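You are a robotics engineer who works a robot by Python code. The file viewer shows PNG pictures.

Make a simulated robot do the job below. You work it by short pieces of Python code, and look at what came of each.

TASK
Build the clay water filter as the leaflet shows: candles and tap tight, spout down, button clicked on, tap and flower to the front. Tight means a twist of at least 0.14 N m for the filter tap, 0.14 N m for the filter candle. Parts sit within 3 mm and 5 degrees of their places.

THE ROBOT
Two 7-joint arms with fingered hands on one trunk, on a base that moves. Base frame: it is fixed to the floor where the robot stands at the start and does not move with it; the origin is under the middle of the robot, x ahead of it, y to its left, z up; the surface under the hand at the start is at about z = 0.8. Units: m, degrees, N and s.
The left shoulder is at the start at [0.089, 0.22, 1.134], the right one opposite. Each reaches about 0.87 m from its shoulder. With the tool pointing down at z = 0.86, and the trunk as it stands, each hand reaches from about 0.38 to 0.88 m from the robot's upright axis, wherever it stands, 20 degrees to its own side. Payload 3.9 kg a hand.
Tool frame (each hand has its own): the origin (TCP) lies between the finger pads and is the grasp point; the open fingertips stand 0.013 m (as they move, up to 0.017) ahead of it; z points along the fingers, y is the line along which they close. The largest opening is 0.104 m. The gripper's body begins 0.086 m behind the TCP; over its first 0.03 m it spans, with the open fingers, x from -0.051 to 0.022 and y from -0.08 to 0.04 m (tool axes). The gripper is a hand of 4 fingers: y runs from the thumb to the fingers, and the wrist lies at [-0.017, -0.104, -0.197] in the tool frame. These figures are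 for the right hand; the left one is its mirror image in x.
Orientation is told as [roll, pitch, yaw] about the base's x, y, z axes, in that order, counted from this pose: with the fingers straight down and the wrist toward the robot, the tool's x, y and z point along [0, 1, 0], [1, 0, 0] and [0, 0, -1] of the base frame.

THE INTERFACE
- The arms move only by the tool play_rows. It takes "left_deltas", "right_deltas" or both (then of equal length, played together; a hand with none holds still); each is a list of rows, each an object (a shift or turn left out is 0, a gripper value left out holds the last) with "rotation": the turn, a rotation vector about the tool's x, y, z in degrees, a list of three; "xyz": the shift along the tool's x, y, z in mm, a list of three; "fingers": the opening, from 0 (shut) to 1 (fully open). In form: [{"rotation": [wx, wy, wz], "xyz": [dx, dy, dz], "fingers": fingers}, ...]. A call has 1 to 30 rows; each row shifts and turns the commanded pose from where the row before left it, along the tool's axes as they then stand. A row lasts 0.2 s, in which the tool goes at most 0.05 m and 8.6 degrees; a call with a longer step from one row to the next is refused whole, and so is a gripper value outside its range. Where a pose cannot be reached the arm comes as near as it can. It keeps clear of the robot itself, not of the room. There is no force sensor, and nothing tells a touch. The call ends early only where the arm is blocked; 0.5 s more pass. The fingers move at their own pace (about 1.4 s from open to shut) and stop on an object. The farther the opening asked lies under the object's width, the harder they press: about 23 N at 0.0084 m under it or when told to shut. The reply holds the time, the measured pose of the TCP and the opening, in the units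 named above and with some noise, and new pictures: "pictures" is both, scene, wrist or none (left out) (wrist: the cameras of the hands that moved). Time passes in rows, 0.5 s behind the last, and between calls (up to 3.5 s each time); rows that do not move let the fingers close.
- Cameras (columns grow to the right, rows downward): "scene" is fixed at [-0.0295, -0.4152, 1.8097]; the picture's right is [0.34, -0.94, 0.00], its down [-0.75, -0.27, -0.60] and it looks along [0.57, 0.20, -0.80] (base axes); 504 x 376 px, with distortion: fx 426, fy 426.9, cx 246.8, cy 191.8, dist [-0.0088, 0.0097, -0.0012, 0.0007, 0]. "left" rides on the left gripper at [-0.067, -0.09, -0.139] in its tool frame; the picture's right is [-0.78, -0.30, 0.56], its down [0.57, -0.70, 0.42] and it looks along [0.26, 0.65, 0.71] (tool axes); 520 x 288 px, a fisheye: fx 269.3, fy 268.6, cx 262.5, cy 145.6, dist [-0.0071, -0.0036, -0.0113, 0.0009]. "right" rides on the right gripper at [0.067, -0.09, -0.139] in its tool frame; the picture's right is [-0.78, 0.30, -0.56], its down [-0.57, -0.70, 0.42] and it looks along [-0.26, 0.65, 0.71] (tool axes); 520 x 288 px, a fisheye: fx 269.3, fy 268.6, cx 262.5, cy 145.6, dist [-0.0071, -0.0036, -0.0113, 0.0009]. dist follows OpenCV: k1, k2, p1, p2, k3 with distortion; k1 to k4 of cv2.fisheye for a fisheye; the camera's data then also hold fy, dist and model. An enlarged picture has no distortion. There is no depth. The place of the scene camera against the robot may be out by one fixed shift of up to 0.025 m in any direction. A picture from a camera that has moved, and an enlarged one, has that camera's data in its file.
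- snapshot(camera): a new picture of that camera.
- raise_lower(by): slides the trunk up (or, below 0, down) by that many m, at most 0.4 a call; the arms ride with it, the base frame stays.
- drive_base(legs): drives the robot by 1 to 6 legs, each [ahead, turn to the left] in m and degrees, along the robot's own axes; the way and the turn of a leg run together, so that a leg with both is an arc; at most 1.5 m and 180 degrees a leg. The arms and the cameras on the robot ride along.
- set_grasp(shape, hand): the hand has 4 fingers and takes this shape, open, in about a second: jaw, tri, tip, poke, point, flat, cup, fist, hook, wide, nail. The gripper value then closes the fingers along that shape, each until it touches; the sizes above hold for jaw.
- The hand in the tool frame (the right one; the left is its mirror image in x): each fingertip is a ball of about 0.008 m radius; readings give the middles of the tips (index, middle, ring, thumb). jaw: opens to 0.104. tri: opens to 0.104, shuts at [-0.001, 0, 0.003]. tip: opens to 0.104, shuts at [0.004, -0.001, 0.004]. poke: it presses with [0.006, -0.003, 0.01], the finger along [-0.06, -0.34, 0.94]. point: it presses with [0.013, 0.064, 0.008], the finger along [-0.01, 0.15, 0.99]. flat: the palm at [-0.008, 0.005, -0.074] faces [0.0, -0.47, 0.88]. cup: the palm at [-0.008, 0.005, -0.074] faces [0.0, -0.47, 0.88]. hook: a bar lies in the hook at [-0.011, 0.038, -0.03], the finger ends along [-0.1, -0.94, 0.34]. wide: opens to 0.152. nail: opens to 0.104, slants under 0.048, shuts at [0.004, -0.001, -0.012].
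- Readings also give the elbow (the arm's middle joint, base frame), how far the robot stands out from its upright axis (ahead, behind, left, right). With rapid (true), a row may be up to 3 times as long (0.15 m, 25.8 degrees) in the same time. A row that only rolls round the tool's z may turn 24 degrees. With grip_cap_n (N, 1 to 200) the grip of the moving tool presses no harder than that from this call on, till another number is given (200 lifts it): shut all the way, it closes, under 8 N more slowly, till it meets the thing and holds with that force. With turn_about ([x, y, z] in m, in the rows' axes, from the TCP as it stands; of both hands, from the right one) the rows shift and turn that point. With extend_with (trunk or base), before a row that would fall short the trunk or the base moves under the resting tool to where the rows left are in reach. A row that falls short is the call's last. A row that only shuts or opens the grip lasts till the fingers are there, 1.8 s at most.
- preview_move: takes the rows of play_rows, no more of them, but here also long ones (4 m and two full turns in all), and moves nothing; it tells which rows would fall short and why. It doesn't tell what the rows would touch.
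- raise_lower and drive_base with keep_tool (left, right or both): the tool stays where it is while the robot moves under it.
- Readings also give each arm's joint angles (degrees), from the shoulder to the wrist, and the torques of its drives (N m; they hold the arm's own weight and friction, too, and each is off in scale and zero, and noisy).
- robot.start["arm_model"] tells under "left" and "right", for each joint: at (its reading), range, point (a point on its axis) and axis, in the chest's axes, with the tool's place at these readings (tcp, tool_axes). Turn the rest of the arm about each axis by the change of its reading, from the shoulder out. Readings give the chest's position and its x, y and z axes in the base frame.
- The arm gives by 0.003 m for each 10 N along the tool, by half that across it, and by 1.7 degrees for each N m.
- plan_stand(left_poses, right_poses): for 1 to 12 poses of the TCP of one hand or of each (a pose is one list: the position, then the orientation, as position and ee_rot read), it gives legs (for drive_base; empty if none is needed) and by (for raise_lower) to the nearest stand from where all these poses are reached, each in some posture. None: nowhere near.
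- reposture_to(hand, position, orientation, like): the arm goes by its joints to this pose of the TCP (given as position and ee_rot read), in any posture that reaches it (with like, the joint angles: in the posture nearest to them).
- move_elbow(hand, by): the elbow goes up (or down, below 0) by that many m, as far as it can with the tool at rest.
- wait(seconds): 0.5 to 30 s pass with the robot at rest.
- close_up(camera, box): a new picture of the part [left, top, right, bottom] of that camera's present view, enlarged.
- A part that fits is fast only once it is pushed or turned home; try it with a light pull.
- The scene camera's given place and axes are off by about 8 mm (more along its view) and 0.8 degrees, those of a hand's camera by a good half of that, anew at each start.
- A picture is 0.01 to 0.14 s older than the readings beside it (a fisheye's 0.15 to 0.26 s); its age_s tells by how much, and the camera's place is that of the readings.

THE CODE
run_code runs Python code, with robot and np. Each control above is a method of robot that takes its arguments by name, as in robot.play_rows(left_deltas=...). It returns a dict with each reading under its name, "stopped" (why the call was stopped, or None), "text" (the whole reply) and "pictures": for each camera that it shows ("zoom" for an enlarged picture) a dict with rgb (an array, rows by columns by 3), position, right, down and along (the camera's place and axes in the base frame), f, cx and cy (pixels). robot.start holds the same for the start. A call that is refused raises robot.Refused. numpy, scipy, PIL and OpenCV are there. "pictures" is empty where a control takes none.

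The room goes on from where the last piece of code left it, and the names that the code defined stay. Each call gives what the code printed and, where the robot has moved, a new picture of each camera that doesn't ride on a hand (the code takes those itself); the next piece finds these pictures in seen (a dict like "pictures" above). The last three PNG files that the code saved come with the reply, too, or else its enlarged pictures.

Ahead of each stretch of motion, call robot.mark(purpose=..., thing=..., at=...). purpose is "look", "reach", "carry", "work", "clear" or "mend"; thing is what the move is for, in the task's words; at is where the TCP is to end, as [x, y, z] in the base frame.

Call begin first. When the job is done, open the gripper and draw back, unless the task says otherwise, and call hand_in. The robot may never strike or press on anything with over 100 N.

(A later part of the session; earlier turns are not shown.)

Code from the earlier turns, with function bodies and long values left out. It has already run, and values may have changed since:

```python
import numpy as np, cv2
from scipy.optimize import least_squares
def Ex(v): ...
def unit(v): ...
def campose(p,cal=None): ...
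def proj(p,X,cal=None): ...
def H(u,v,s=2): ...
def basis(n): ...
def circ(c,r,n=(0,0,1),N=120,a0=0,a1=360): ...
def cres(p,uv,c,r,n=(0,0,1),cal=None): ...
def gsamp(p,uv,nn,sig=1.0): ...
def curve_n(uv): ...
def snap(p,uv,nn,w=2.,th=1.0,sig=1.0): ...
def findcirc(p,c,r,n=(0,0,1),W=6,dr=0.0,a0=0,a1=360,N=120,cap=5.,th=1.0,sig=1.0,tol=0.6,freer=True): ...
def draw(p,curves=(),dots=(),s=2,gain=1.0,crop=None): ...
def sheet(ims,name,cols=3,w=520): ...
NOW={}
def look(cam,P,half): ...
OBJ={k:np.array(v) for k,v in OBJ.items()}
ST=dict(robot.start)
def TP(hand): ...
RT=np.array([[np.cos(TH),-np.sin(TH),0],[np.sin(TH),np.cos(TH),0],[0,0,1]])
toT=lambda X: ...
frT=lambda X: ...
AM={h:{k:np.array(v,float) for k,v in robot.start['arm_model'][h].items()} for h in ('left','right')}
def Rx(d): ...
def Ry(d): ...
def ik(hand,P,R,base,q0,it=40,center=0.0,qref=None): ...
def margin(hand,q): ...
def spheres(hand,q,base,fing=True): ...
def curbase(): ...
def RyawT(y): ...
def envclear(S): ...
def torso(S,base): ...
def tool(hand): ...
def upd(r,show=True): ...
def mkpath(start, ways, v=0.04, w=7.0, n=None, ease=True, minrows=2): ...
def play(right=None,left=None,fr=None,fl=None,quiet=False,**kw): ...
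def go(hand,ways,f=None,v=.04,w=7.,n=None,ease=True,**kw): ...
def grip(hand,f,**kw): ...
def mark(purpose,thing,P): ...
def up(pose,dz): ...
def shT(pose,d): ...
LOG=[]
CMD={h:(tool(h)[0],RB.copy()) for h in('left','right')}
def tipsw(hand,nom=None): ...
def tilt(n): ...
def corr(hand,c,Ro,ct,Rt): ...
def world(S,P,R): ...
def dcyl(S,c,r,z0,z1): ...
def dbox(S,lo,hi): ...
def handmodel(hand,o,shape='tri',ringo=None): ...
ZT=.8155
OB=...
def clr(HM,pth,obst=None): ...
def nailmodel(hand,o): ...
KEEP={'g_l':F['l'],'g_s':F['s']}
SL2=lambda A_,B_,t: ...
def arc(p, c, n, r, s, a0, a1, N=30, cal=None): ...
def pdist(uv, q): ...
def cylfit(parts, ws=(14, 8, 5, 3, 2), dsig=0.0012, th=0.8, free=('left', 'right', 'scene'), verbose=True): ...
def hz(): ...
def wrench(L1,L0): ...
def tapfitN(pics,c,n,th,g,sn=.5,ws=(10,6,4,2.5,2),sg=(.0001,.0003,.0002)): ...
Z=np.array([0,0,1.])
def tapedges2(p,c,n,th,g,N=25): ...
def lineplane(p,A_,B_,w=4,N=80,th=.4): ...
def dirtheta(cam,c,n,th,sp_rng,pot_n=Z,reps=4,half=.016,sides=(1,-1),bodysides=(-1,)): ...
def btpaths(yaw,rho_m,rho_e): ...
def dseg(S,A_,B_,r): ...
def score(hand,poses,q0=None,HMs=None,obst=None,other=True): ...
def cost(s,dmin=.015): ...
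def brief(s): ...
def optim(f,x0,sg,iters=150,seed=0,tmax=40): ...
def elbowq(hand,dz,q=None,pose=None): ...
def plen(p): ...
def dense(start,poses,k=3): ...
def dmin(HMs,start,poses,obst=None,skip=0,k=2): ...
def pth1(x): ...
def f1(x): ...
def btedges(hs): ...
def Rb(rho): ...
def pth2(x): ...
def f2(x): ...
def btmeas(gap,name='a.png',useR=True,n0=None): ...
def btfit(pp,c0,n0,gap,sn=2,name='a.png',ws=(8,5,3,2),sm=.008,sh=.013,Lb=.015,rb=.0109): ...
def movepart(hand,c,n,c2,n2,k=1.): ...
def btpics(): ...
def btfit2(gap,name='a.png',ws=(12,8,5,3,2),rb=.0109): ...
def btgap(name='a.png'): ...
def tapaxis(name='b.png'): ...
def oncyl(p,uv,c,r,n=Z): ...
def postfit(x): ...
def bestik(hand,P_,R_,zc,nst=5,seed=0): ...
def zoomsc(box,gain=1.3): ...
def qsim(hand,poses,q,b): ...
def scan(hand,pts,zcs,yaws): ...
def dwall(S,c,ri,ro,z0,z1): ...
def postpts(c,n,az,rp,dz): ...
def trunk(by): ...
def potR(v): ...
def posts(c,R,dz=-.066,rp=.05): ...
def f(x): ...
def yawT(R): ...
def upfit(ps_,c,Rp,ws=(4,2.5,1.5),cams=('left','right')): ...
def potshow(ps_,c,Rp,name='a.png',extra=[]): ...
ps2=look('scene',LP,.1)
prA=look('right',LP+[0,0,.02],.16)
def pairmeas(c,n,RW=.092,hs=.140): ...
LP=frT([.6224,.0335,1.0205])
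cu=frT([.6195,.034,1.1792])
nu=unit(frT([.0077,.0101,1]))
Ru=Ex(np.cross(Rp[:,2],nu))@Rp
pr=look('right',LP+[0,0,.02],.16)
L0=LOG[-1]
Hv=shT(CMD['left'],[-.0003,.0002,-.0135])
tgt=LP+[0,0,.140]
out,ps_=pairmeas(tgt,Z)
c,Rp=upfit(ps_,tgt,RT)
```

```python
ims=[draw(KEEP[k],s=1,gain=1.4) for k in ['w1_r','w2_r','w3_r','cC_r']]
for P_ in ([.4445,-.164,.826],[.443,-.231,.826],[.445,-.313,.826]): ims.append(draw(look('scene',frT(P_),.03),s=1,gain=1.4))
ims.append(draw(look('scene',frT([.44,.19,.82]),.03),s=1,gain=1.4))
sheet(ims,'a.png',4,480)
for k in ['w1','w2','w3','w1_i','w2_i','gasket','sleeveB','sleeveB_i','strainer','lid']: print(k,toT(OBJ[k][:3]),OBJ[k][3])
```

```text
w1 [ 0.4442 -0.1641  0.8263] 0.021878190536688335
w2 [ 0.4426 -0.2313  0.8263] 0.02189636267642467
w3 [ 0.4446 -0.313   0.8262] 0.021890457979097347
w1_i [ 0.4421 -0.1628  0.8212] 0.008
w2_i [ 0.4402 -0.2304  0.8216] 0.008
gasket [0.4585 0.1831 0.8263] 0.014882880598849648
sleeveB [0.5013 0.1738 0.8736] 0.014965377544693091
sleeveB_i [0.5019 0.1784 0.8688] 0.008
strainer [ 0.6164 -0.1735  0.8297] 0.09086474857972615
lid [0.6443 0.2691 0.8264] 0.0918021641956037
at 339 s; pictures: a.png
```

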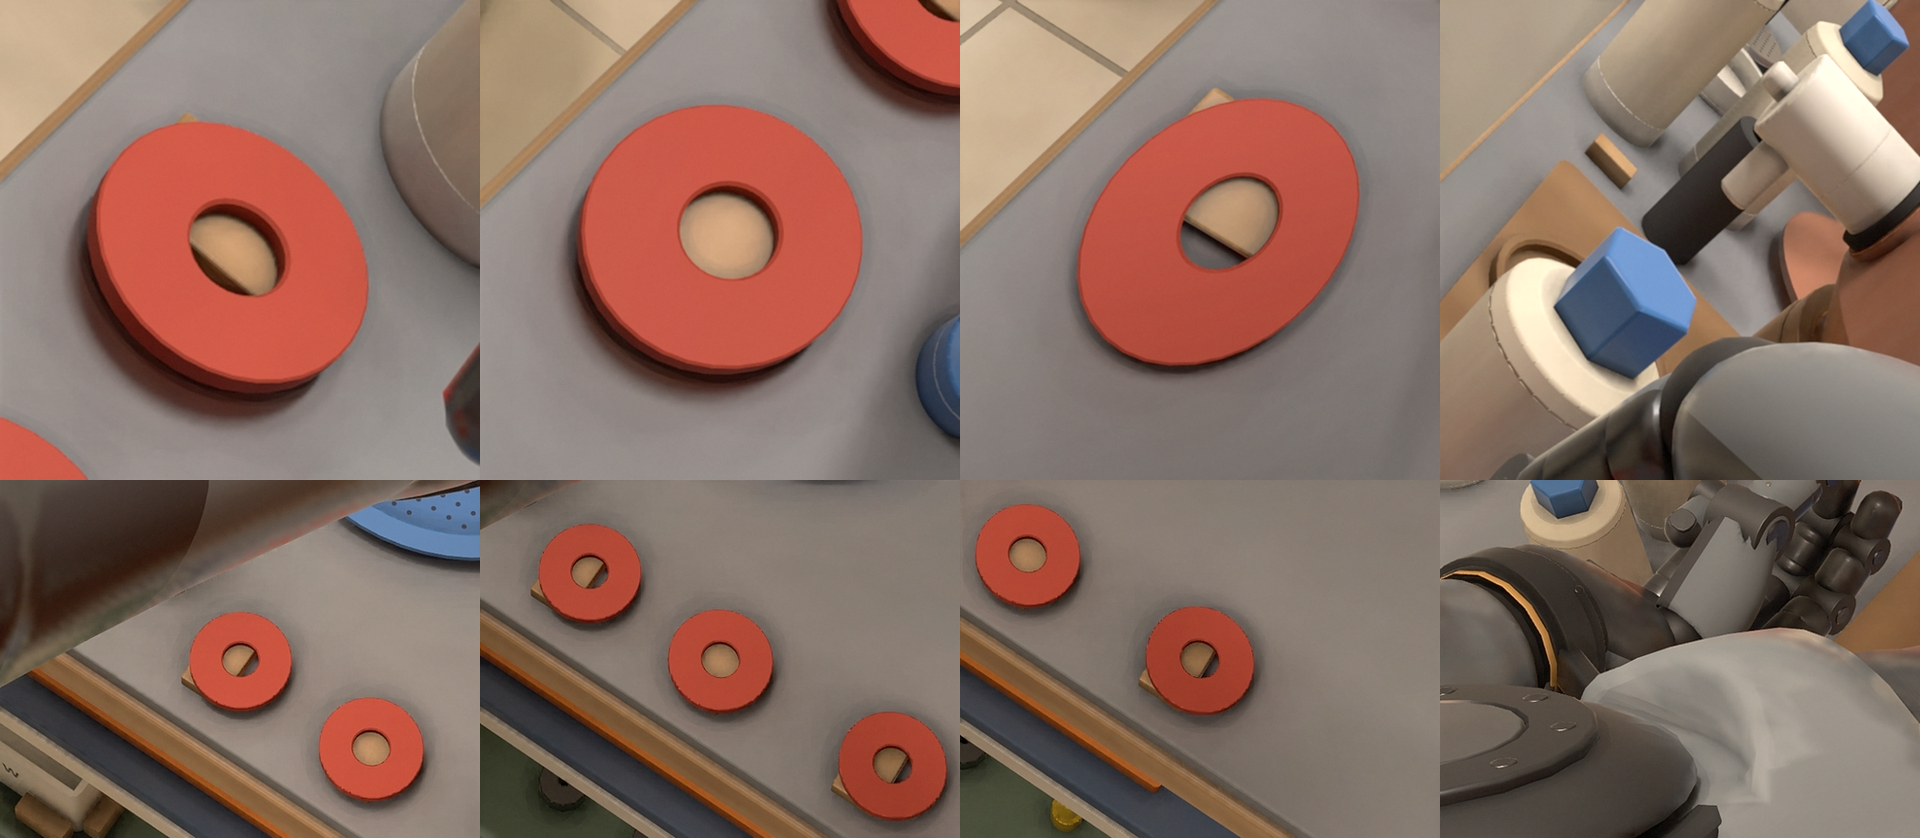

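```python
UC=frT([.6226,.0333,1.1605]); ZR=1.1605
POST={az:UC+frT([.05*np.cos(np.radians(az-.4)),.05*np.sin(np.radians(az-.4)),-.0665]) for az in (0,120,240)}
def wallc(S): return dwall(S,UC,.0836,.092,1.0,ZR)
def inpot(hand,az,dl,be,al=0):
    # index side outward; be = lean of the hand toward the pot's middle
    sg=1 if hand=='right' else -1
    return RyawT(az-sg*90+dl)@Ry(sg*be)@Rx(al)
def at(P_,R_,loc): return (np.asarray(P_)-R_@np.asarray(loc),R_)
WL=np.array([.005,-.0013,-.006])
print(toT(inpot('right',0,0,15)[:,2]))
for o in (.044,.054):
  HN=nailmodel('right',o)
  for be in (0,10,15,20,25):
    print(o,be,[round(wallc(world(HN,*at(POST[0]-[0,0,.012],inpot('right',0,dl,be),WL)))*1000,1) for dl in (-20,-15,-10,-5,0,5,10,15,20)])
HT=handmodel('right',.05,'tri')
for be in (0,10,15,20,25):
    print('tri',be,[round(wallc(world(HT,*at(POST[0]-[0,0,.012],inpot('right',0,dl,be),[-.001,.001,.004])))*1000,1) for dl in (-20,-15,-10,-5,0,5,10,15,20)])
for az in POST:
    for be in (0,15,25):
        print(az,be,[(int(m),None if q is None else np.round(q).astype(int).tolist()) for m,q in [bestik('right',*at(POST[az]+[0,0,dz],inpot('right',az,-5,be),WL),1.413) for dz in (0,.09)]])
```

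```text
[ 0.2588  0.     -0.9659]
0.044 0 [-7.5, -5.0, -2.4, -1.9, -4.9, -7.7, -10.4, -13.0, -15.0]
0.044 10 [-3.4, -0.6, 2.4, 2.9, -0.3, -3.4, -6.3, -9.0, -11.6]
0.044 15 [-2.8, 0.1, 3.1, 5.2, 1.9, -1.3, -4.3, -7.1, -9.8]
0.044 20 [-2.2, 0.7, 3.7, 6.9, 4.0, 0.7, -2.4, -5.4, -8.2]
0.044 25 [-1.7, 1.2, 2.5, 4.0, 5.9, 2.6, -0.6, -3.7, -6.6]
0.054 0 [-9.0, -6.1, -3.1, -3.2, -6.2, -9.1, -11.9, -14.5, -14.3]
0.054 10 [-7.7, -4.8, -1.7, 1.5, -1.8, -4.9, -7.8, -10.6, -13.3]
0.054 15 [-7.2, -4.2, -1.0, 2.2, 0.4, -2.8, -5.9, -8.8, -11.5]
0.054 20 [-6.6, -3.6, -0.4, 2.9, 2.1, -0.9, -4.0, -7.0, -9.9]
0.054 25 [-6.1, -3.1, 0.1, 3.5, 3.1, 0.0, -2.9, -5.6, -8.4]
tri 0 [-11.5, -9.2, -6.7, -4.1, -1.4, -2.7, -4.8, -6.7, -8.5]
tri 10 [-5.7, -3.1, -0.3, 2.6, 5.6, 3.1, 0.8, -1.3, -3.4]
tri 15 [-3.2, -0.4, 2.6, 5.7, 7.4, 5.4, 3.6, 1.3, -0.9]
tri 20 [-0.9, 2.1, 5.3, 8.5, 7.7, 5.7, 3.8, 2.1, 0.4]
tri 25 [1.1, 4.3, 7.6, 10.1, 8.0, 6.0, 4.1, 2.3, 0.7]
0 0 [(12, [84, 16, -96, 46, 86, -102, 155]), (13, [100, 22, -109, 56, 105, -102, 155])]
0 15 [(2, [65, 19, -68, 62, 43, -113, 164]), (-99, None)]
0 25 [(2, [60, 19, -67, 67, 32, -113, 170]), (-99, None)]
120 0 [(38, [32, 34, -45, 105, 21, -74, 47]), (30, [47, 46, -50, 113, 36, -79, 55])]
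120 15 [(37, [28, 37, -39, 106, 33, -64, 47]), (30, [39, 47, -41, 114, 44, -69, 54])]
120 25 [(38, [25, 38, -36, 106, 42, -57, 45]), (30, [34, 47, -36, 113, 50, -62, 53])]
240 0 [(24, [63, 43, -59, 69, 111, -91, -97]), (19, [70, 49, -59, 74, 119, -95, -90])]
240 15 [(12, [72, 30, -68, 47, 114, -102, -96]), (9, [79, 39, -70, 56, 123, -105, -89])]
240 25 [(-99, None), (2, [86, 26, -83, 36, 130, -113, -92])]
at 339 s; pictures: none, as the robot has not moved
```

```python
def nullscan(hand,P_,R_,zc,nst=14,seed=0,allq=False):
    b=curbase().copy(); b[3]=zc; rng=np.random.default_rng(seed); lo,hi=AM[hand]['range'].T; out=[]
    for k in range(nst):
        q0=np.array([rng.uniform(0,110),rng.uniform(0,90),rng.uniform(-110,20),rng.uniform(40,110),rng.uniform(-150,150),rng.choice([-70,70]),rng.uniform(-150,150)])
        q,e=ik(hand,P_,R_,b,q0,it=40)
        if e>.001: continue
        for j in range(3): q,e=ik(hand,P_,R_,b,q,it=10,center=.3)
        S=spheres(hand,q,b)
        if e<.001 and envclear(S)>.015 and torso(S,b)>.02: out.append((round(margin(hand,q)),np.round(q).astype(int).tolist()))
    out.sort(reverse=True)
    return out if allq else (out[0] if out else None)
for hand in ('right','left'):
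  WLh=WL*[1 if hand=='right' else -1,1,1]; sg=1 if hand=='right' else -1
  for az in POST:
    for be in (0,15):
        print(hand,az,be,[nullscan(hand,*at(POST[az]+[0,0,dz],inpot(hand,az,-5*sg,be),WLh),1.413) for dz in (0,.09)])
print(AM['right']['axis'], (AM['right']['R'].T@AM['right']['axis'][6]))
```

```text
right 0 0 [(15, [86, 16, -102, 46, 92, -100, 155]), (13, [100, 22, -109, 56, 105, -102, 155])]
right 0 15 [(23, [90, 19, -108, 41, -94, 92, -27]), (19, [100, 26, -111, 49, -87, 96, -28])]
right 120 0 [(44, [87, 54, -99, 93, -120, 43, -114]), (47, [93, 60, -94, 97, -110, 49, -122])]
right 120 15 [(48, [78, 60, -93, 91, -109, 29, -124]), (42, [82, 66, -87, 96, -100, 38, -130])]
right 240 0 [(32, [76, 44, -99, 49, -38, 83, 56]), (28, [85, 50, -99, 57, -37, 87, 62])]
right 240 15 [(14, [77, 27, -104, 23, -39, 101, 59]), (12, [86, 36, -104, 37, -36, 103, 66])]
left 0 0 [None, None]
left 0 15 [None, None]
left 120 0 [None, None]
left 120 15 [None, None]
left 240 0 [(46, [74, 23, -86, 87, 46, -49, 56]), (50, [83, 28, -83, 94, 56, -54, 55])]
left 240 15 [(49, [70, 26, -81, 85, 58, -40, 49]), (52, [78, 31, -77, 92, 66, -47, 49])]
[[-0.0001 -0.9553  0.2956]
 [-0.6108 -0.234  -0.7564]
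 [ 0.3592 -0.9333 -0.0014]
 [-0.5579 -0.2159  0.8014]
 [ 0.4749  0.7088  0.5215]
 [ 0.5709 -0.6992  0.4304]
 [ 0.6019 -0.0001 -0.7986]] [0.     0.6018 0.7986]
at 339 s; pictures: none, as the robot has not moved
```

```python
def nullbest(hand,P_,R_,b,sgn,nst=10,seed=0):
    rng=np.random.default_rng(seed); best=(-99,None)
    for k in range(nst):
        q0=np.array([rng.uniform(20,100),rng.uniform(10,70),rng.uniform(-110,0),rng.uniform(40,110),rng.uniform(-130,130),sgn*70,rng.uniform(-150,150)])
        q,e=ik(hand,P_,R_,b,q0,it=30)
        if e>.001 or q[5]*sgn<15: continue
        for j in range(4): q,e=ik(hand,P_,R_,b,q,it=10,center=.3)
        S=spheres(hand,q,b)
        if e<.001 and q[5]*sgn>15 and envclear(S)>.015 and torso(S,b)>.02 and margin(hand,q)>best[0]: best=(round(margin(hand,q)),np.round(q).astype(int).tolist())
    return best
b=curbase()
for zc in (1.413,1.48):
  bb=b.copy(); bb[3]=zc
  for sgn in (-1,1):
    print('zc',zc,'sgn',sgn)
    for az in POST: print('  post',az,[nullbest('right',*at(POST[az]+[0,0,dz],inpot('right',az,-5,10),WL),bb,sgn) for dz in (0,.09)])
    print('  picks',[nullbest('right',*at(frT(P_),RyawT(y),WL),bb,sgn) for P_,y in (([.4446,-.313,.824],125),([.4426,-.2313,.824],30),([.444,-.164,.824],-50))])
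```

```text
zc 1.413 sgn -1
  post 0 [(7, [57, -16, 8, 38, -43, -107, 129]), (4, [102, 26, -111, 69, 100, -97, 168])]
  post 120 [(39, [25, 28, -34, 105, 24, -72, 39]), (32, [33, 33, -32, 112, 32, -82, 44])]
  post 240 [(18, [70, 36, -68, 56, 115, -97, -96]), (14, [77, 43, -68, 63, 123, -101, -89])]
  picks [(45, [14, 58, -45, 68, 105, -70, -123]), (48, [-18, 53, -36, 95, 7, -15, 37]), (37, [-10, 26, -41, 90, -23, -78, 114])]
zc 1.413 sgn 1
  post 0 [(20, [88, 18, -105, 35, -93, 95, -34]), (16, [99, 24, -109, 44, -86, 99, -34])]
  post 120 [(49, [78, 58, -91, 92, -115, 36, -121]), (45, [88, 64, -92, 97, -103, 40, -127])]
  post 240 [(20, [76, 34, -99, 34, -42, 95, 60]), (17, [85, 42, -100, 44, -39, 98, 66])]
  picks [(47, [30, 61, -90, 49, -33, 62, 27]), (14, [45, 71, -109, 100, 150, 27, -58]), (23, [60, 42, -118, 89, -141, 69, -23])]
zc 1.48 sgn -1
  post 0 [(13, [57, -10, -11, 26, -22, -101, 140]), (6, [57, -17, 10, 40, -46, -109, 127])]
  post 120 [(46, [23, 29, -40, 98, 22, -61, 42]), (37, [27, 29, -34, 107, 26, -74, 41])]
  post 240 [(19, [66, 27, -65, 42, 108, -96, -103]), (17, [72, 38, -68, 58, 117, -98, -94])]
  picks [(35, [20, 39, -37, 37, 94, -74, -137]), (48, [-18, 31, -21, 83, 34, -20, -12]), (45, [-3, 26, -50, 74, -20, -70, 124])]
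zc 1.48 sgn 1
  post 0 [(18, [79, 9, -101, 20, -101, 91, -38]), (19, [91, 20, -106, 38, -91, 96, -33])]
  post 120 [(43, [77, 52, -99, 86, -121, 28, -114]), (50, [85, 60, -97, 94, -111, 34, -121])]
  post 240 [(11, [70, 21, -104, 13, -38, 96, 51]), (20, [78, 36, -99, 38, -41, 95, 62])]
  picks [(8, [29, 37, -117, 10, -2, 72, 14]), (22, [34, 61, -100, 85, 142, 24, -54]), (22, [53, 33, -119, 71, -142, 62, -23])]
at 339 s; pictures: none, as the robot has not moved
```

```python
print({k:None for k in OB})
cC=frT([.471,-.101,.92]); cA=frT([.5124,.2577,.92]); cB=frT([.4476,.2453,.92]); sB=frT([.5013,.1738,.8736]); sC=frT([.69,-.28,.8736]); sA=frT([.478,.53,.8736])
W={1:frT([.4442,-.1641,.8243]),2:frT([.4426,-.2313,.8243]),3:frT([.4446,-.313,.8243])}
OB={'pots':lambda S:min(dwall(S,UC,.0836,.092,.85,ZR),dcyl(S,UC,.092,.8,1.025)),
    'tap':lambda S:dseg(S,frT([.474,.0335,.9296]),frT([.53,.0335,.9296]),.014),
    'cA':lambda S:min(dcyl(S,cA,.024,.8,.902),dcyl(S,cA,.0138,.8,.92)),'cB':lambda S:min(dcyl(S,cB,.024,.8,.902),dcyl(S,cB,.0138,.8,.92)),'cC':lambda S:min(dcyl(S,cC,.024,.8,.902),dcyl(S,cC,.0138,.8,.92)),
    'sA':lambda S:dcyl(S,sA,.015,.8,.8736),'sB':lambda S:dcyl(S,sB,.015,.8,.8736),'sC':lambda S:dcyl(S,sC,.015,.8,.8736),
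    'plate':lambda S:dbox(S,[.442,-.064,.8],[.72,.13,.825]),'table':lambda S:dbox(S,[.41,-.6,.7],[.9,.66,ZT]),'riser':lambda S:dbox(S,[.745,-.6,.7],[1,.66,.945]),
    'strainer':lambda S:dcyl(S,OBJ['strainer'][:3],.091,.8,.83),'lid':lambda S:min(dcyl(S,OBJ['lid'][:3],.092,.8,.835),dcyl(S,OBJ['lid'][:3],.015,.8,.862))}
HN=nailmodel('right',.1)
HNo=np.vstack([handmodel('right',.104,'tri')])
Hov=at(W[3]+[0,0,.04],RyawT(120),WL)
st=CMD['right']
def mk(x):
    m=(frT([.42,-.06,1.06])+frT(x[:3])*.01,Ex(np.radians(x[3:6]))@SL2(st[1],Hov[1],.55))
    m2=(frT([.43,-.24,.97])+frT(x[6:9])*.01,Ex(np.radians(x[9:12]))@SL2(st[1],Hov[1],.9))
    return mkpath(st,[m,m2,Hov],v=.04,w=7.5)
def f(x):
    p=mk(x); s=score('right',p,HMs=HNo); return cost(s,.03)+10*plen(p)
x,cst=optim(f,np.zeros(12),np.array([2,3,2,10,10,10]*2),iters=120,tmax=45); pr_=mk(x); s=score('right',pr_,HMs=HNo); print(cst,brief(s)); print(np.round(s['Q'][::2]).astype(int)); print(np.round([toT(p[0]) for p in pr_[::2]],3))
print(clr(HNo,[st]))
```

```text
{'slB': None, 'cA': None, 'cB': None, 'cC': None, 'pot': None, 'plate': None, 'table': None, 'tap': None}
13.979456364506799 {'e': 0.0, 'm': 11.932, 'q6': 49.156, 'dq': 16.913, 'tot': 484.359, 'env': 0.088, 'torso': 0.036, 'oth': 0.054, 'd': 0.031, 'q': [27.0, 72.0, -69.0, 78.0, 127.0, -58.0, -122.0], 'n': 18}
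[[  54   38 -109  124   -8 -104  -48]
 [  50   41 -105  126   -5 -100  -46]
 [  46   50  -98  129    4  -90  -43]
 [  43   60  -90  132   16  -78  -43]
 [  42   69  -84  132   33  -66  -44]
 [  41   79  -79  132   51  -58  -48]
 [  40   88  -77  128   73  -52  -56]
 [  39   91  -76  119   95  -51  -72]
 [  32   83  -73   97  118  -51 -104]
 [  27   72  -69   78  127  -58 -122]]
[[ 0.438  0.031  1.08 ]
 [ 0.448  0.004  1.056]
 [ 0.459 -0.032  1.032]
 [ 0.469 -0.072  1.014]
 [ 0.473 -0.121  1.004]
 [ 0.462 -0.183  0.998]
 [ 0.451 -0.239  0.989]
 [ 0.449 -0.279  0.952]
 [ 0.448 -0.305  0.875]]
{}
at 339 s; pictures: none, as the robot has not moved
```

```python
PK=(frT([.50,.27,1.19]),RyawT(-55))
st=CMD['left']
pl_=mkpath(st,[up(st,.045),(st[0]+frT([0,.01,.09]),SL2(st[1],PK[1],.1)),(frT([.53,.15,1.21]),SL2(st[1],PK[1],.65)),PK],v=.035,w=6)
HJ=handmodel('left',.0375,'jaw'); print(len(pl_),clr(HJ,dense(st,pl_)),brief(score('left',pl_)))
mark('clear','upper pot',PK[0])
r=grip('left',.36)
c,Rp=upfit([look('scene',UC,.12),look('left',UC,.14)],UC,RT)
r=robot.set_grasp(shape='nail',hand='right'); upd(r); print(ST['right_fingertips'],ST['right_opening'])
mark('reach','red washer',at(W[3],RyawT(120),WL)[0])
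r=play(right=pr_,left=pl_,fr={4:.054/.104},grip_cap_n=5)
print(ST['right_fingertips'],ST['right_opening'])
```

```text
16 {'pots': (6.8, 6)} {'e': 0.0, 'm': 18.268, 'q6': 49.467, 'dq': 8.398, 'tot': 299.926, 'env': 0.097, 'torso': 0.098, 'oth': 0.16, 'd': 1, 'q': [65.0, 75.0, -65.0, 115.0, 102.0, -49.0, -21.0], 'n': 16}
left t 341.0 T [ 0.5783 -0.0393  1.1176] err(mm,T) [-0.5  0.6  0.7] rot(T) [ 0.1   0.12 -0.35] open 0.0385 
   q [89.4, -5.8, -76.7, 41.9, 100.3, -80.1, -79.7] tau [19.5, 5.69, 5.95, 0.62, -0.43, -0.1, 0.04] elbow [0.31 0.16 1.39] chest 1.4121
   tips [[-0.0089, 0.0267, 0.0034], [0.0109, 0.0265, 0.0035], [0.0317, 0.0267, -0.0008], [0.001, -0.0288, 0.0033]]
pot [0.6233 0.0334 1.1595] tilt [0.   0.42] yaw -0.19 res 0.2 post off [ 0.   0.2 -0.9]
[[0.0118, 0.0578, 0.0029], [-0.0111, -0.0029, -0.0443], [-0.0294, -0.0075, -0.054], [0.0, -0.0596, 0.0015]] 0.1019
right t 346.8 T [ 0.4471 -0.3122  0.8599] err(mm,T) [-1.2 -2.8  1.6] rot(T) [-0.14  0.01  0.07] open 0.0538 
   q [31.0, 73.1, -74.5, 77.6, 130.3, -57.2, -123.4] tau [8.55, 11.37, 5.23, -1.26, 0.19, -0.57, 0.08] elbow [ 0.3  -0.42  1.33] chest 1.4115
left t 346.8 T [0.4997 0.2705 1.192 ] err(mm,T) [-0.3  0.5  2. ] rot(T) [-0.05 -0.   -0.48] open 0.0387 
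   q [76.6, 77.1, -78.1, 114.1, 109.1, -44.4, -24.4] tau [16.38, 6.71, 9.14, -0.31, -0.44, 0.63, 0.02] elbow [0.14 0.5  1.46] chest 1.4115
[[0.0105, 0.0348, -0.0075], [-0.0107, -0.0037, -0.0459], [-0.0294, -0.0075, -0.054], [-0.0005, -0.0367, -0.0093]] 0.0538
at 347 s; pictures: scene, 1000_zoom.png, 1001_zoom.png
```

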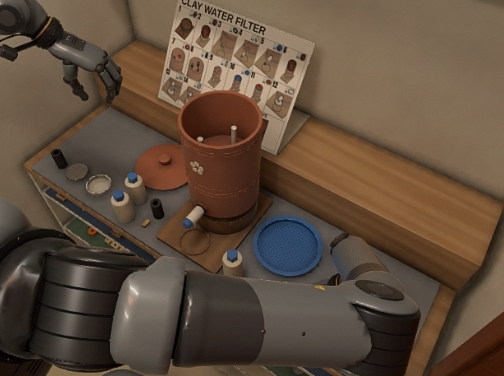

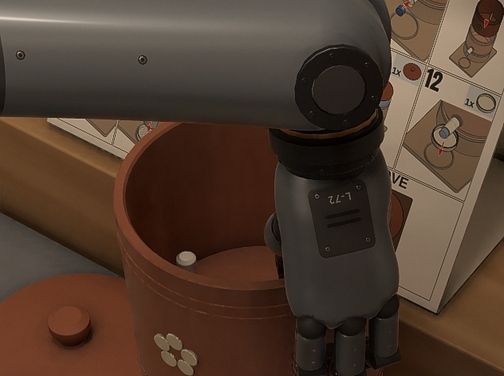

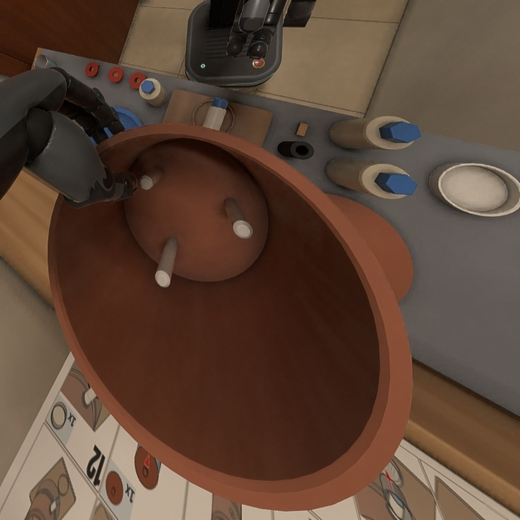

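```python
NOW.pop('scene',None)
ps_=[look('scene',UC,.12),look('left',UC,.14)]
c,Rp=upfit(ps_,UC,RT,cams=('left','scene')); KEEP['uc_s']=ps_[0]; KEEP['uc_l']=ps_[1]
potshow(ps_,c,Rp,'b.png')
def wmeas(P_,hand='right',r=.0219,W_=12):
    p=look(hand,P_,.04); o=findcirc(p,P_+[0,0,.002],r,W=W_*3,freer=False); return p,o
p,o=wmeas(W[3]); print('w3',toT(o['c']),o['k'],o['rms'])
P_,R_=tool('right'); tp=tipsw('right')
pn=look('right',P_-[0,0,.01],.075)
sheet([draw(p,[circ(o['c'],.0219)],s=1.5,gain=1.5),draw(pn,[tp[[0,3]]],s=1.5,gain=2)],'a.png',2,780)
```

```text
pot [0.6226 0.0331 1.1607] tilt [-0.    0.09] yaw -0.03 res 0.11 post off [-0.2  0.1 -0.2]
w3 [ 0.4458 -0.3137  0.8263] 86 0.33319751639988554
at 347 s; pictures: b.png, a.png
```

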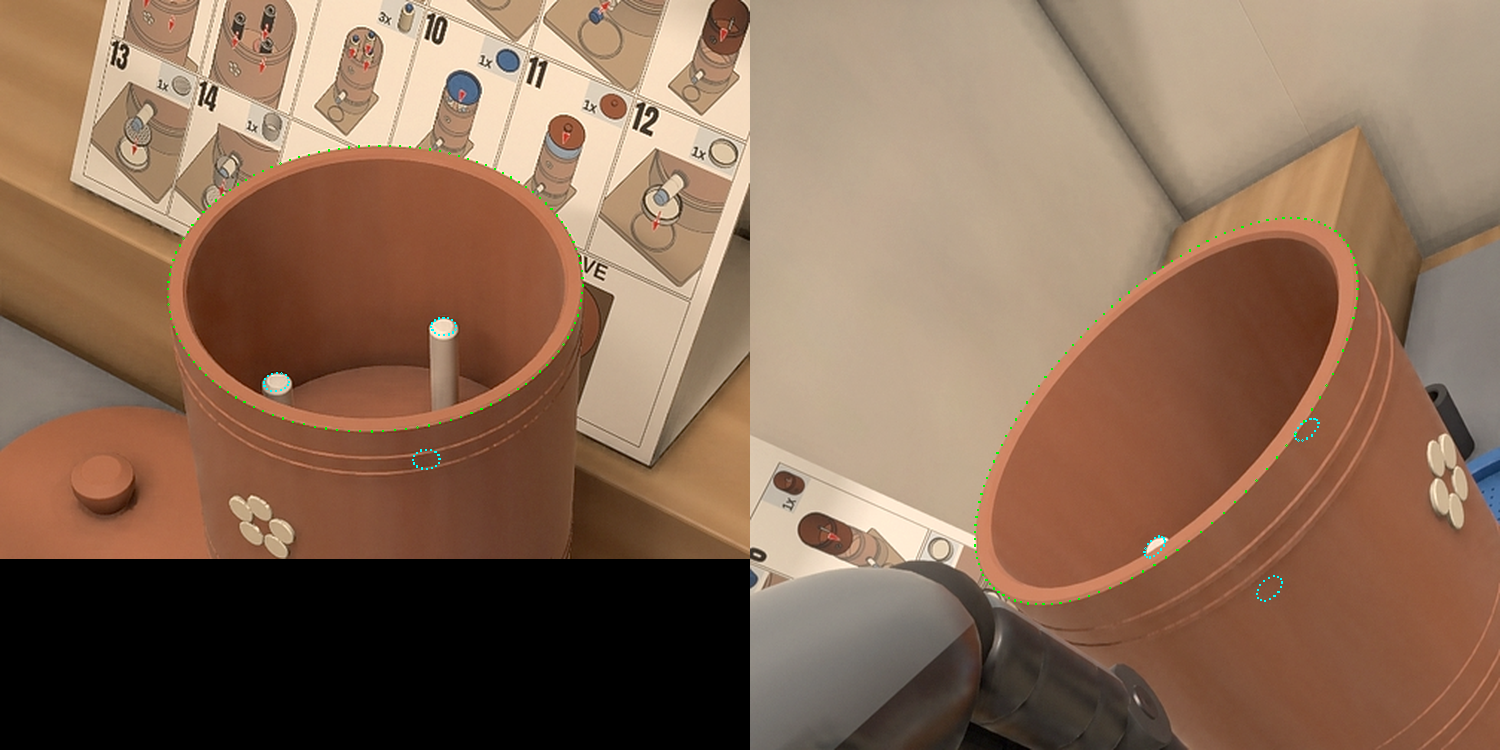

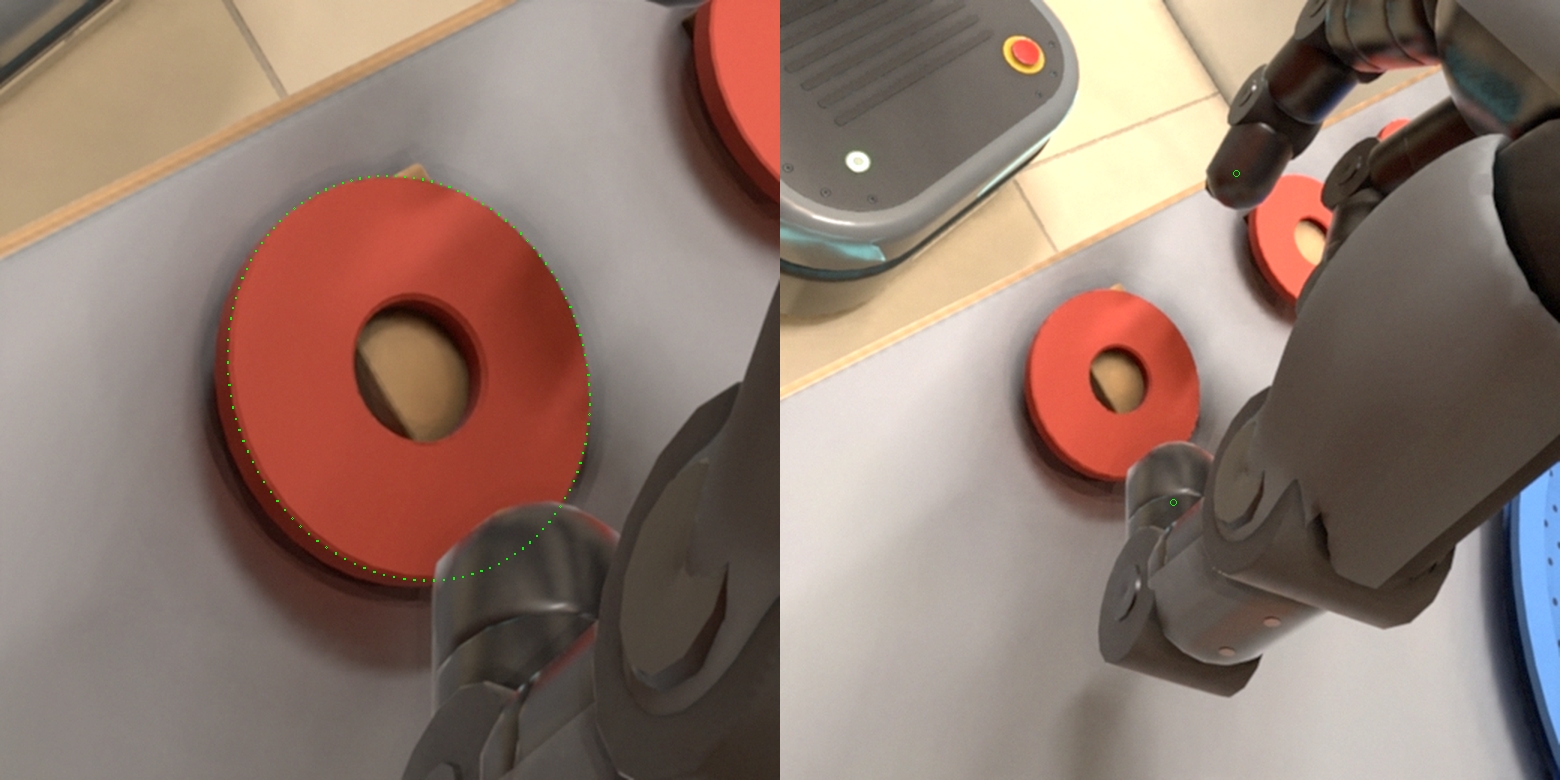

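```python
UC=frT([.6226,.0331,1.1606]); ZR=1.1606
POST={az:UC+frT([.05*np.cos(np.radians(az-.1)),.05*np.sin(np.radians(az-.1)),-.0665]) for az in (0,120,240)}
ims=[]
for i in (0,3):
    p=look('right',tp[i],.022); o_,Rc=campose(p); v=unit(tp[i]-o_)
    ax=[tp[i]+np.outer(np.arange(0,.0125,.002),R_[:,2]),tp[i]+np.outer(np.arange(0,.0125,.002),R_[:,1]*(-1 if i==0 else 1))]
    ims.append(draw(p,[circ(tp[i],.008,v,40)]+ax,s=1.5,gain=2.5))
p=look('left',tp[0],.05); ims.append(draw(p,s=1.5,gain=2.5))
sheet(ims[:2],'a.png',2,780)
print([ (L[0],L[1],np.round(toT(L[4]),4).tolist()) for L in LOG if L[0]=='left' and L[4][2]<.85][:20])
```

```text
[('left', 14, [0.4571, 0.183, 0.846]), ('left', 15, [0.4574, 0.1833, 0.8272]), ('left', 16, [0.4574, 0.1833, 0.8272]), ('left', 19, [0.4601, 0.0976, 0.8425]), ('left', 20, [0.4132, 0.1214, 0.8265]), ('left', 24, [0.484, 0.1074, 0.8215]), ('left', 25, [0.484, 0.1074, 0.82]), ('left', 26, [0.484, 0.1074, 0.82]), ('left', 27, [0.484, 0.1074, 0.832]), ('left', 28, [0.484, 0.1074, 0.832])]
at 347 s; pictures: a.png
```

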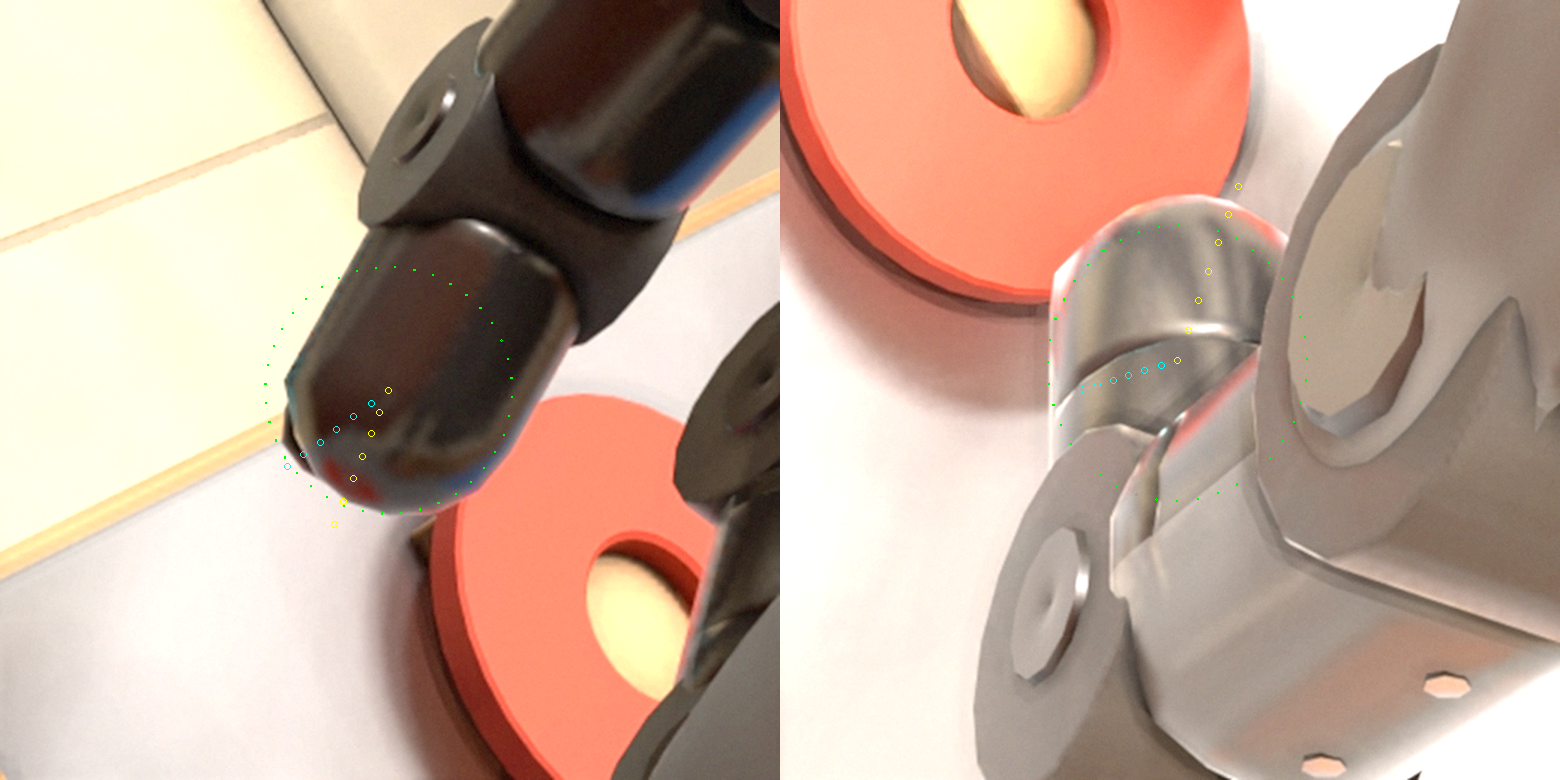

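```python
def camfix(hand,objs,sig=.002,show=False):
    obs=[]
    for c,r in objs:
        try: p=look(hand,c,r*1.5)
        except Exception as e: continue
        o=findcirc(p,c,r,W=max(6,int(.004*p['f']/np.linalg.norm(c-p['p0']))),freer=False)
        if o and o['k']>15: obs.append((p,o['uv'],c,r,o))
    def f(x): return np.concatenate([x/sig/1000]+[cres(p,uv,c+x/1000,r)/(p['f']/np.linalg.norm(c-p['p0'])*.0004)/np.sqrt(len(uv)/4) for p,uv,c,r,o in obs])
    s=least_squares(f,np.zeros(3)); sd=np.sqrt(np.diag(np.linalg.inv(s.jac.T@s.jac)))
    print('world seen shifted by (T mm)',np.round(toT(s.x),1),'+-',np.round(sd,1),[(o['k'],np.round(toT(o['c']-c)*1000,1)[:2].tolist()) for p,uv,c,r,o in obs])
    if show: sheet([draw(p,[circ(c+s.x/1000,r)],[uv],s=1,gain=1.5) for p,uv,c,r,o in obs],'a.png',4,480)
    return s.x/1000
KO=lambda *ks:[(OBJ[k][:3],OBJ[k][3]) for k in ks]
d=camfix('right',KO('w3','w2','w1','strainer'),show=True)
print(toT(tool('right')[0]),toT(TP('right')[0]),toT(CMD['right'][0]))
```

```text
world seen shifted by (T mm) [ 1.1 -0.  -0.9] +- [0.2 0.2 0.2] [(103, [1.3, -0.7]), (44, [1.2, -0.9]), (27, [1.1, -1.3]), (63, [-0.2, -0.8])]
[ 0.4471 -0.3122  0.8599] [ 0.4473 -0.3144  0.8597] [ 0.4483 -0.3094  0.8583]
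at 347 s; pictures: a.png
```

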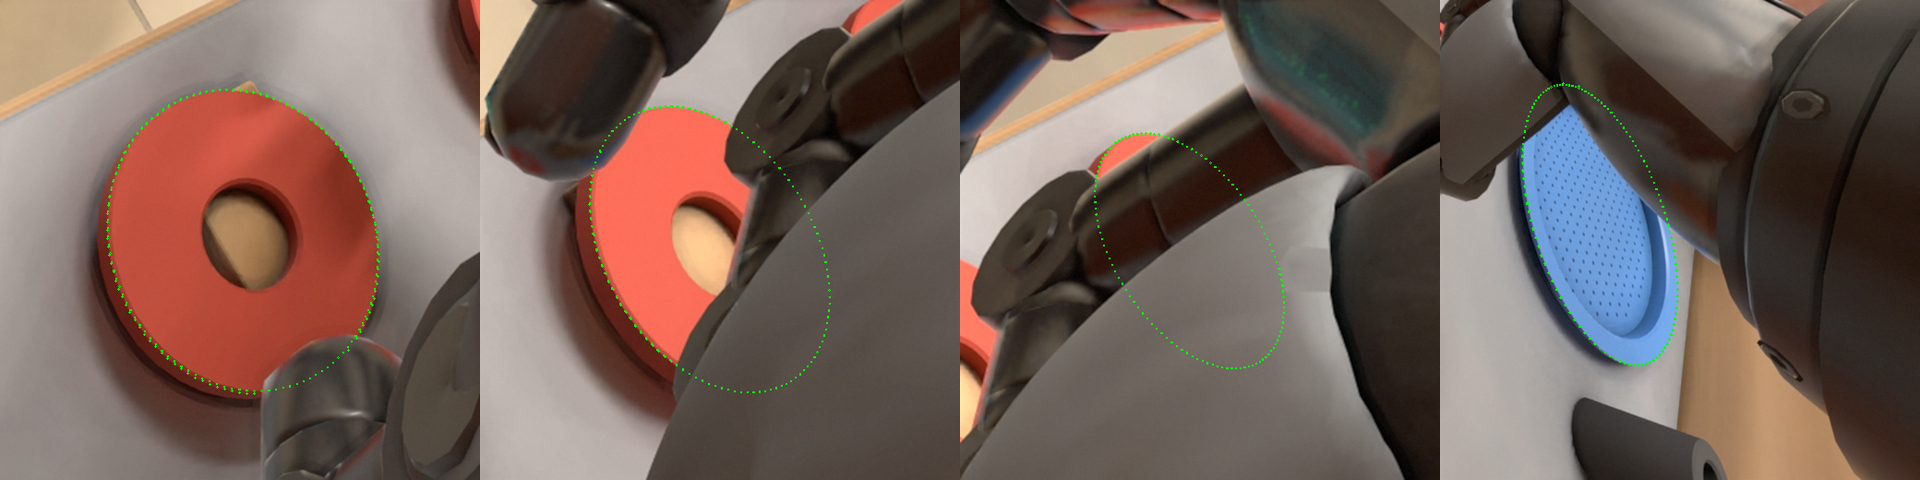

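```python
WT=np.array([.005,-.001,-.009])   # washer's top middle in the tool frame
Gw=at(OBJ['w3'][:3],RyawT(120),WT); Gc=shT(Gw,[.001,.001,-.001])
r=go('right',Gc,v=.015,settle=3)
d=camfix('right',KO('w3','w2','strainer'),show=False)
def wintool(hand,c): P_,R_=tool(hand); return np.round(R_.T@(c-P_)*1000,1)
print('washer top in tool',wintool('right',OBJ['w3'][:3]+d),ST['right_fingertips'])
tp=tipsw('right'); pn=look('right',OBJ['w3'][:3],.055); draw(pn,[circ(OBJ['w3'][:3]+d,.0219),tp[[0,3]]],s=1.8,gain=1.8).save('a.png')
```

```text
right t 348.5 T [ 0.4486 -0.3117  0.8182] err(mm,T) [-0.8 -3.1  2. ] rot(T) [-0.16 -0.06  0.01] open 0.0538 
   q [29.2, 64.5, -73.1, 66.5, 129.0, -58.5, -127.2] tau [9.05, 12.34, 4.68, -0.18, 0.12, -0.51, 0.05] elbow [ 0.3  -0.4   1.29] chest 1.4115
world seen shifted by (T mm) [ 0.5 -0.3 -0.4] +- [0.2 0.2 0.2] [(83, [0.5, -0.6]), (38, [0.6, -0.8]), (51, [-0.2, -0.8])]
washer top in tool [ 3.9  0.4 -7.6] [[0.0105, 0.0348, -0.0075], [-0.0107, -0.0037, -0.0459], [-0.0294, -0.0075, -0.054], [-0.0005, -0.0367, -0.0093]]
at 349 s; pictures: scene, a.png
```

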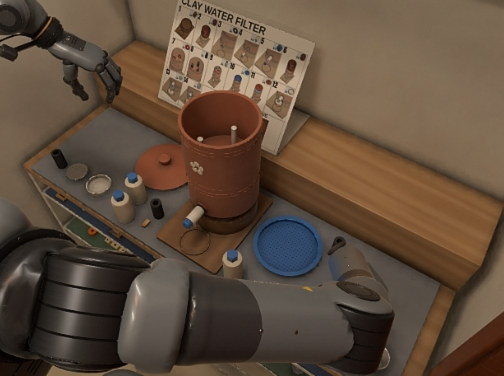

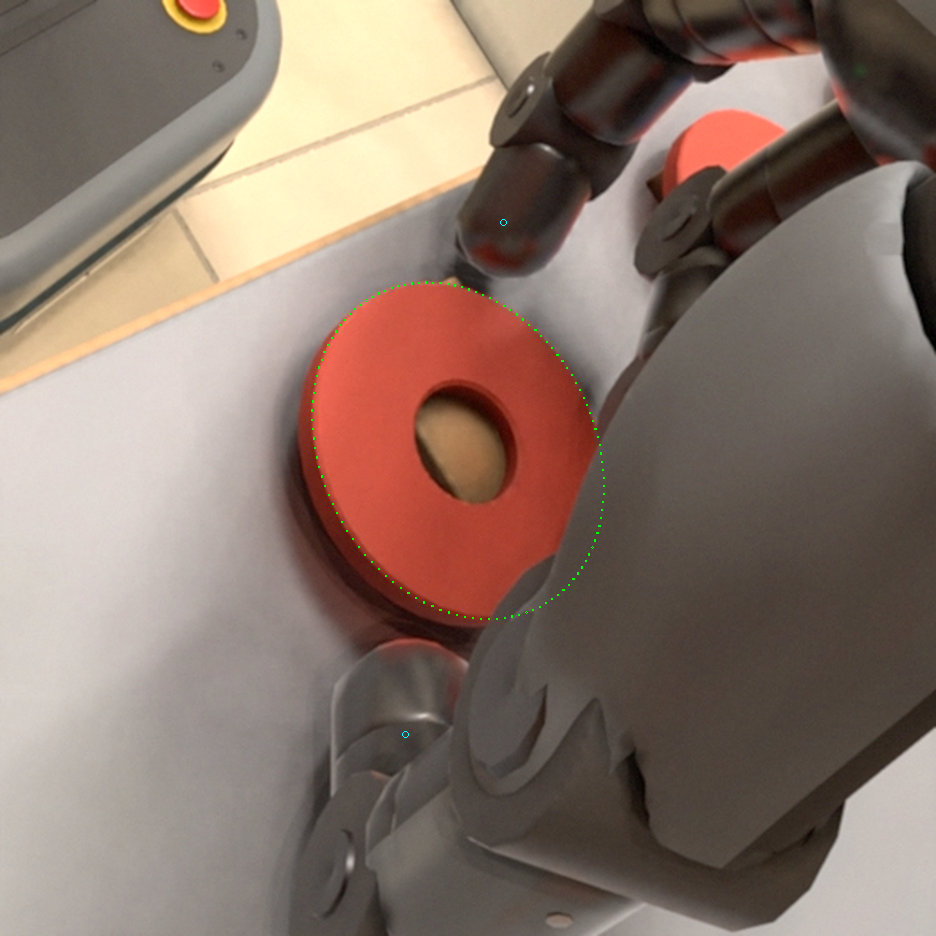

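```python
r=play(right=[up(CMD['right'],-.0013)],settle=0,quiet=True)
r=grip('right',0.,grip_cap_n=5)
def wpose(hand='right',loc=None,n=None,ws=(10,6,4,2.5),show='a.png',hole=.0082):
    P_,R_=tool(hand); c=P_+R_@(WT if loc is None else loc); n=-R_[:,2] if n is None else R_@n
    p=look(hand,c,.04); 
    x=np.zeros(5); e1,e2=basis(n)
    un=lambda x:(c+x[:3]/1000,unit(n+(x[3]*e1+x[4]*e2)/57.3))
    for w in ws:
        cc,nn=un(x); D=[]
        for rr in (.0219,hole):
            uv=proj(p,circ(cc,rr,nn,100 if rr>.01 else 50)); q=snap(p,uv,curve_n(uv),w,1.)
            D.append((rr,q))
        s=least_squares(lambda x:np.concatenate([cres(p,q,un(x)[0],rr,un(x)[1]) for rr,q in D]+[x/[3,3,3,8,8]]),x,loss='cauchy',f_scale=max(.7,w/4)); x=s.x
    cc,nn=un(x); loc=R_.T@(cc-P_); nl=R_.T@nn
    print('washer in tool',np.round(loc*1000,1),'n',np.round(nl,3),'world',toT(cc),tilt(nn))
    if show: draw(p,[circ(cc,.0219,nn),circ(cc,hole,nn,40)],s=1.6,gain=1.8).save(show)
    return loc,nl,p
loc,nl,p=wpose()
```

```text
right t 350.5 T [ 0.4497 -0.312   0.8158] err(mm,T) [ 0.3 -3.4  0.9] rot(T) [-0.1   0.02  0.02] open 0.0396 
   q [29.1, 64.3, -73.0, 66.1, 128.9, -58.5, -127.3] tau [9.58, 12.39, 4.19, -0.39, 0.03, -0.59, 0.07] elbow [ 0.3  -0.4   1.29] chest 1.4115
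   tips [[0.0094, 0.0277, -0.0119], [-0.0114, -0.0046, -0.0472], [-0.0305, -0.007, -0.0572], [0.0001, -0.0262, -0.0133]]
washer in tool [ 5.1  0.  -9.5] n [ 0.022 -0.061 -0.998] world [ 0.4453 -0.3146  0.8253] [ 0.69 -3.55]
at 351 s; pictures: scene, a.png
```

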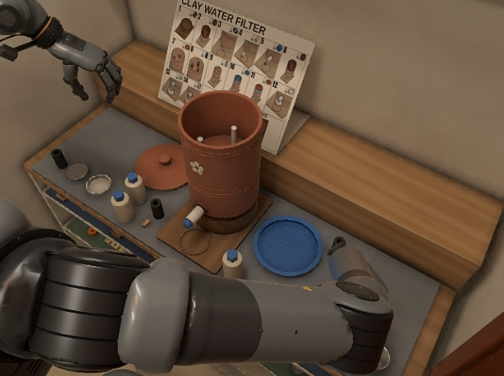

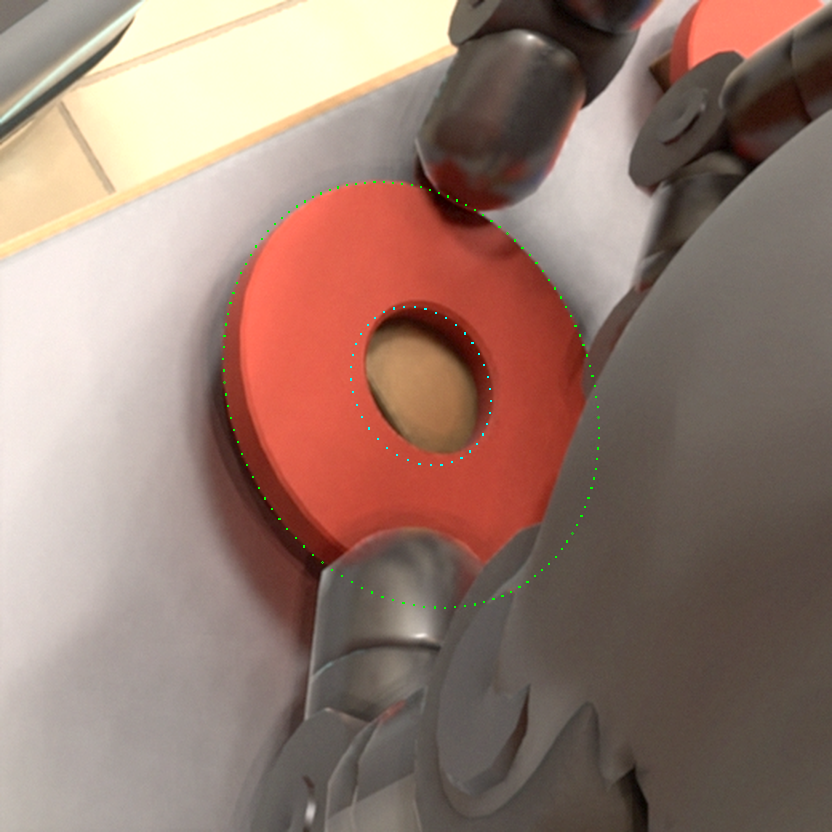

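```python
def wedges(p,c,n,th=.004,rh=.0074):
    return [arc(p,c,n,.0219,0,70,290,50),arc(p,c,n,.0214,0,-70,70,30),arc(p,c,n,.0219,-th+.0004,-65,65,30),arc(p,c,n,rh+.0003,0,-70,70,20),arc(p,c,n,rh+.0006,0,110,250,20)]
def wscore(p,c,n):
    uv=[proj(p,E) for E in wedges(p,c,n)]; return np.minimum(gsamp(p,np.vstack(uv),np.vstack([curve_n(u) for u in uv]),1.5),3).mean()
def wpose(hand='right',loc=None,nl=None,show='a.png',rng_=2.5,p=None):
    P_,R_=tool(hand); c=P_+R_@(WT if loc is None else loc); n=-R_[:,2] if nl is None else R_@nl
    p=p or look(hand,c,.04); e1,e2=basis(n); g=np.arange(-rng_,rng_+.01,.5)
    R0=p['R0']; c=max((c+(R0[:,0]*i+R0[:,1]*j)/1000 for i in g for j in g),key=lambda q:wscore(p,q,n))
    un=lambda x:(c+x[:3]/1000,unit(n+(x[3]*e1+x[4]*e2)/57.3)); x=np.zeros(5)
    for w in (5,3.5,2.5,2):
        D=[]
        for i,E in enumerate(wedges(p,*un(x))):
            uv=proj(p,E); q=snap(p,uv,curve_n(uv),w,.7)
            if len(q)>2: D.append((i,q))
        def f(x):
            Es=wedges(p,*un(x)); return np.concatenate([pdist(proj(p,Es[i]),q) for i,q in D]+[x/[1.5,1.5,1.5,5,5]])
        s=least_squares(f,x,loss='cauchy',f_scale=1.); x=s.x
    cc,nn=un(x); loc=R_.T@(cc-P_); nl=R_.T@nn
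    print('washer in tool',np.round(loc*1000,1),'n',np.round(nl,3),'world',toT(cc),tilt(nn),'res',round(float(np.median(np.abs(s.fun))),2))
    if show: draw(p,wedges(p,cc,nn),s=1.6,gain=1.8).save(show)
    return loc,nl,p
loc,nl,p=wpose(p=p)
```

```text
washer in tool [ 3.9  2.3 -7.8] n [-0.006 -0.018 -1.   ] world [ 0.4452 -0.312   0.8236] [ 0.82 -0.6 ] res 0.61
at 351 s; pictures: a.png
```

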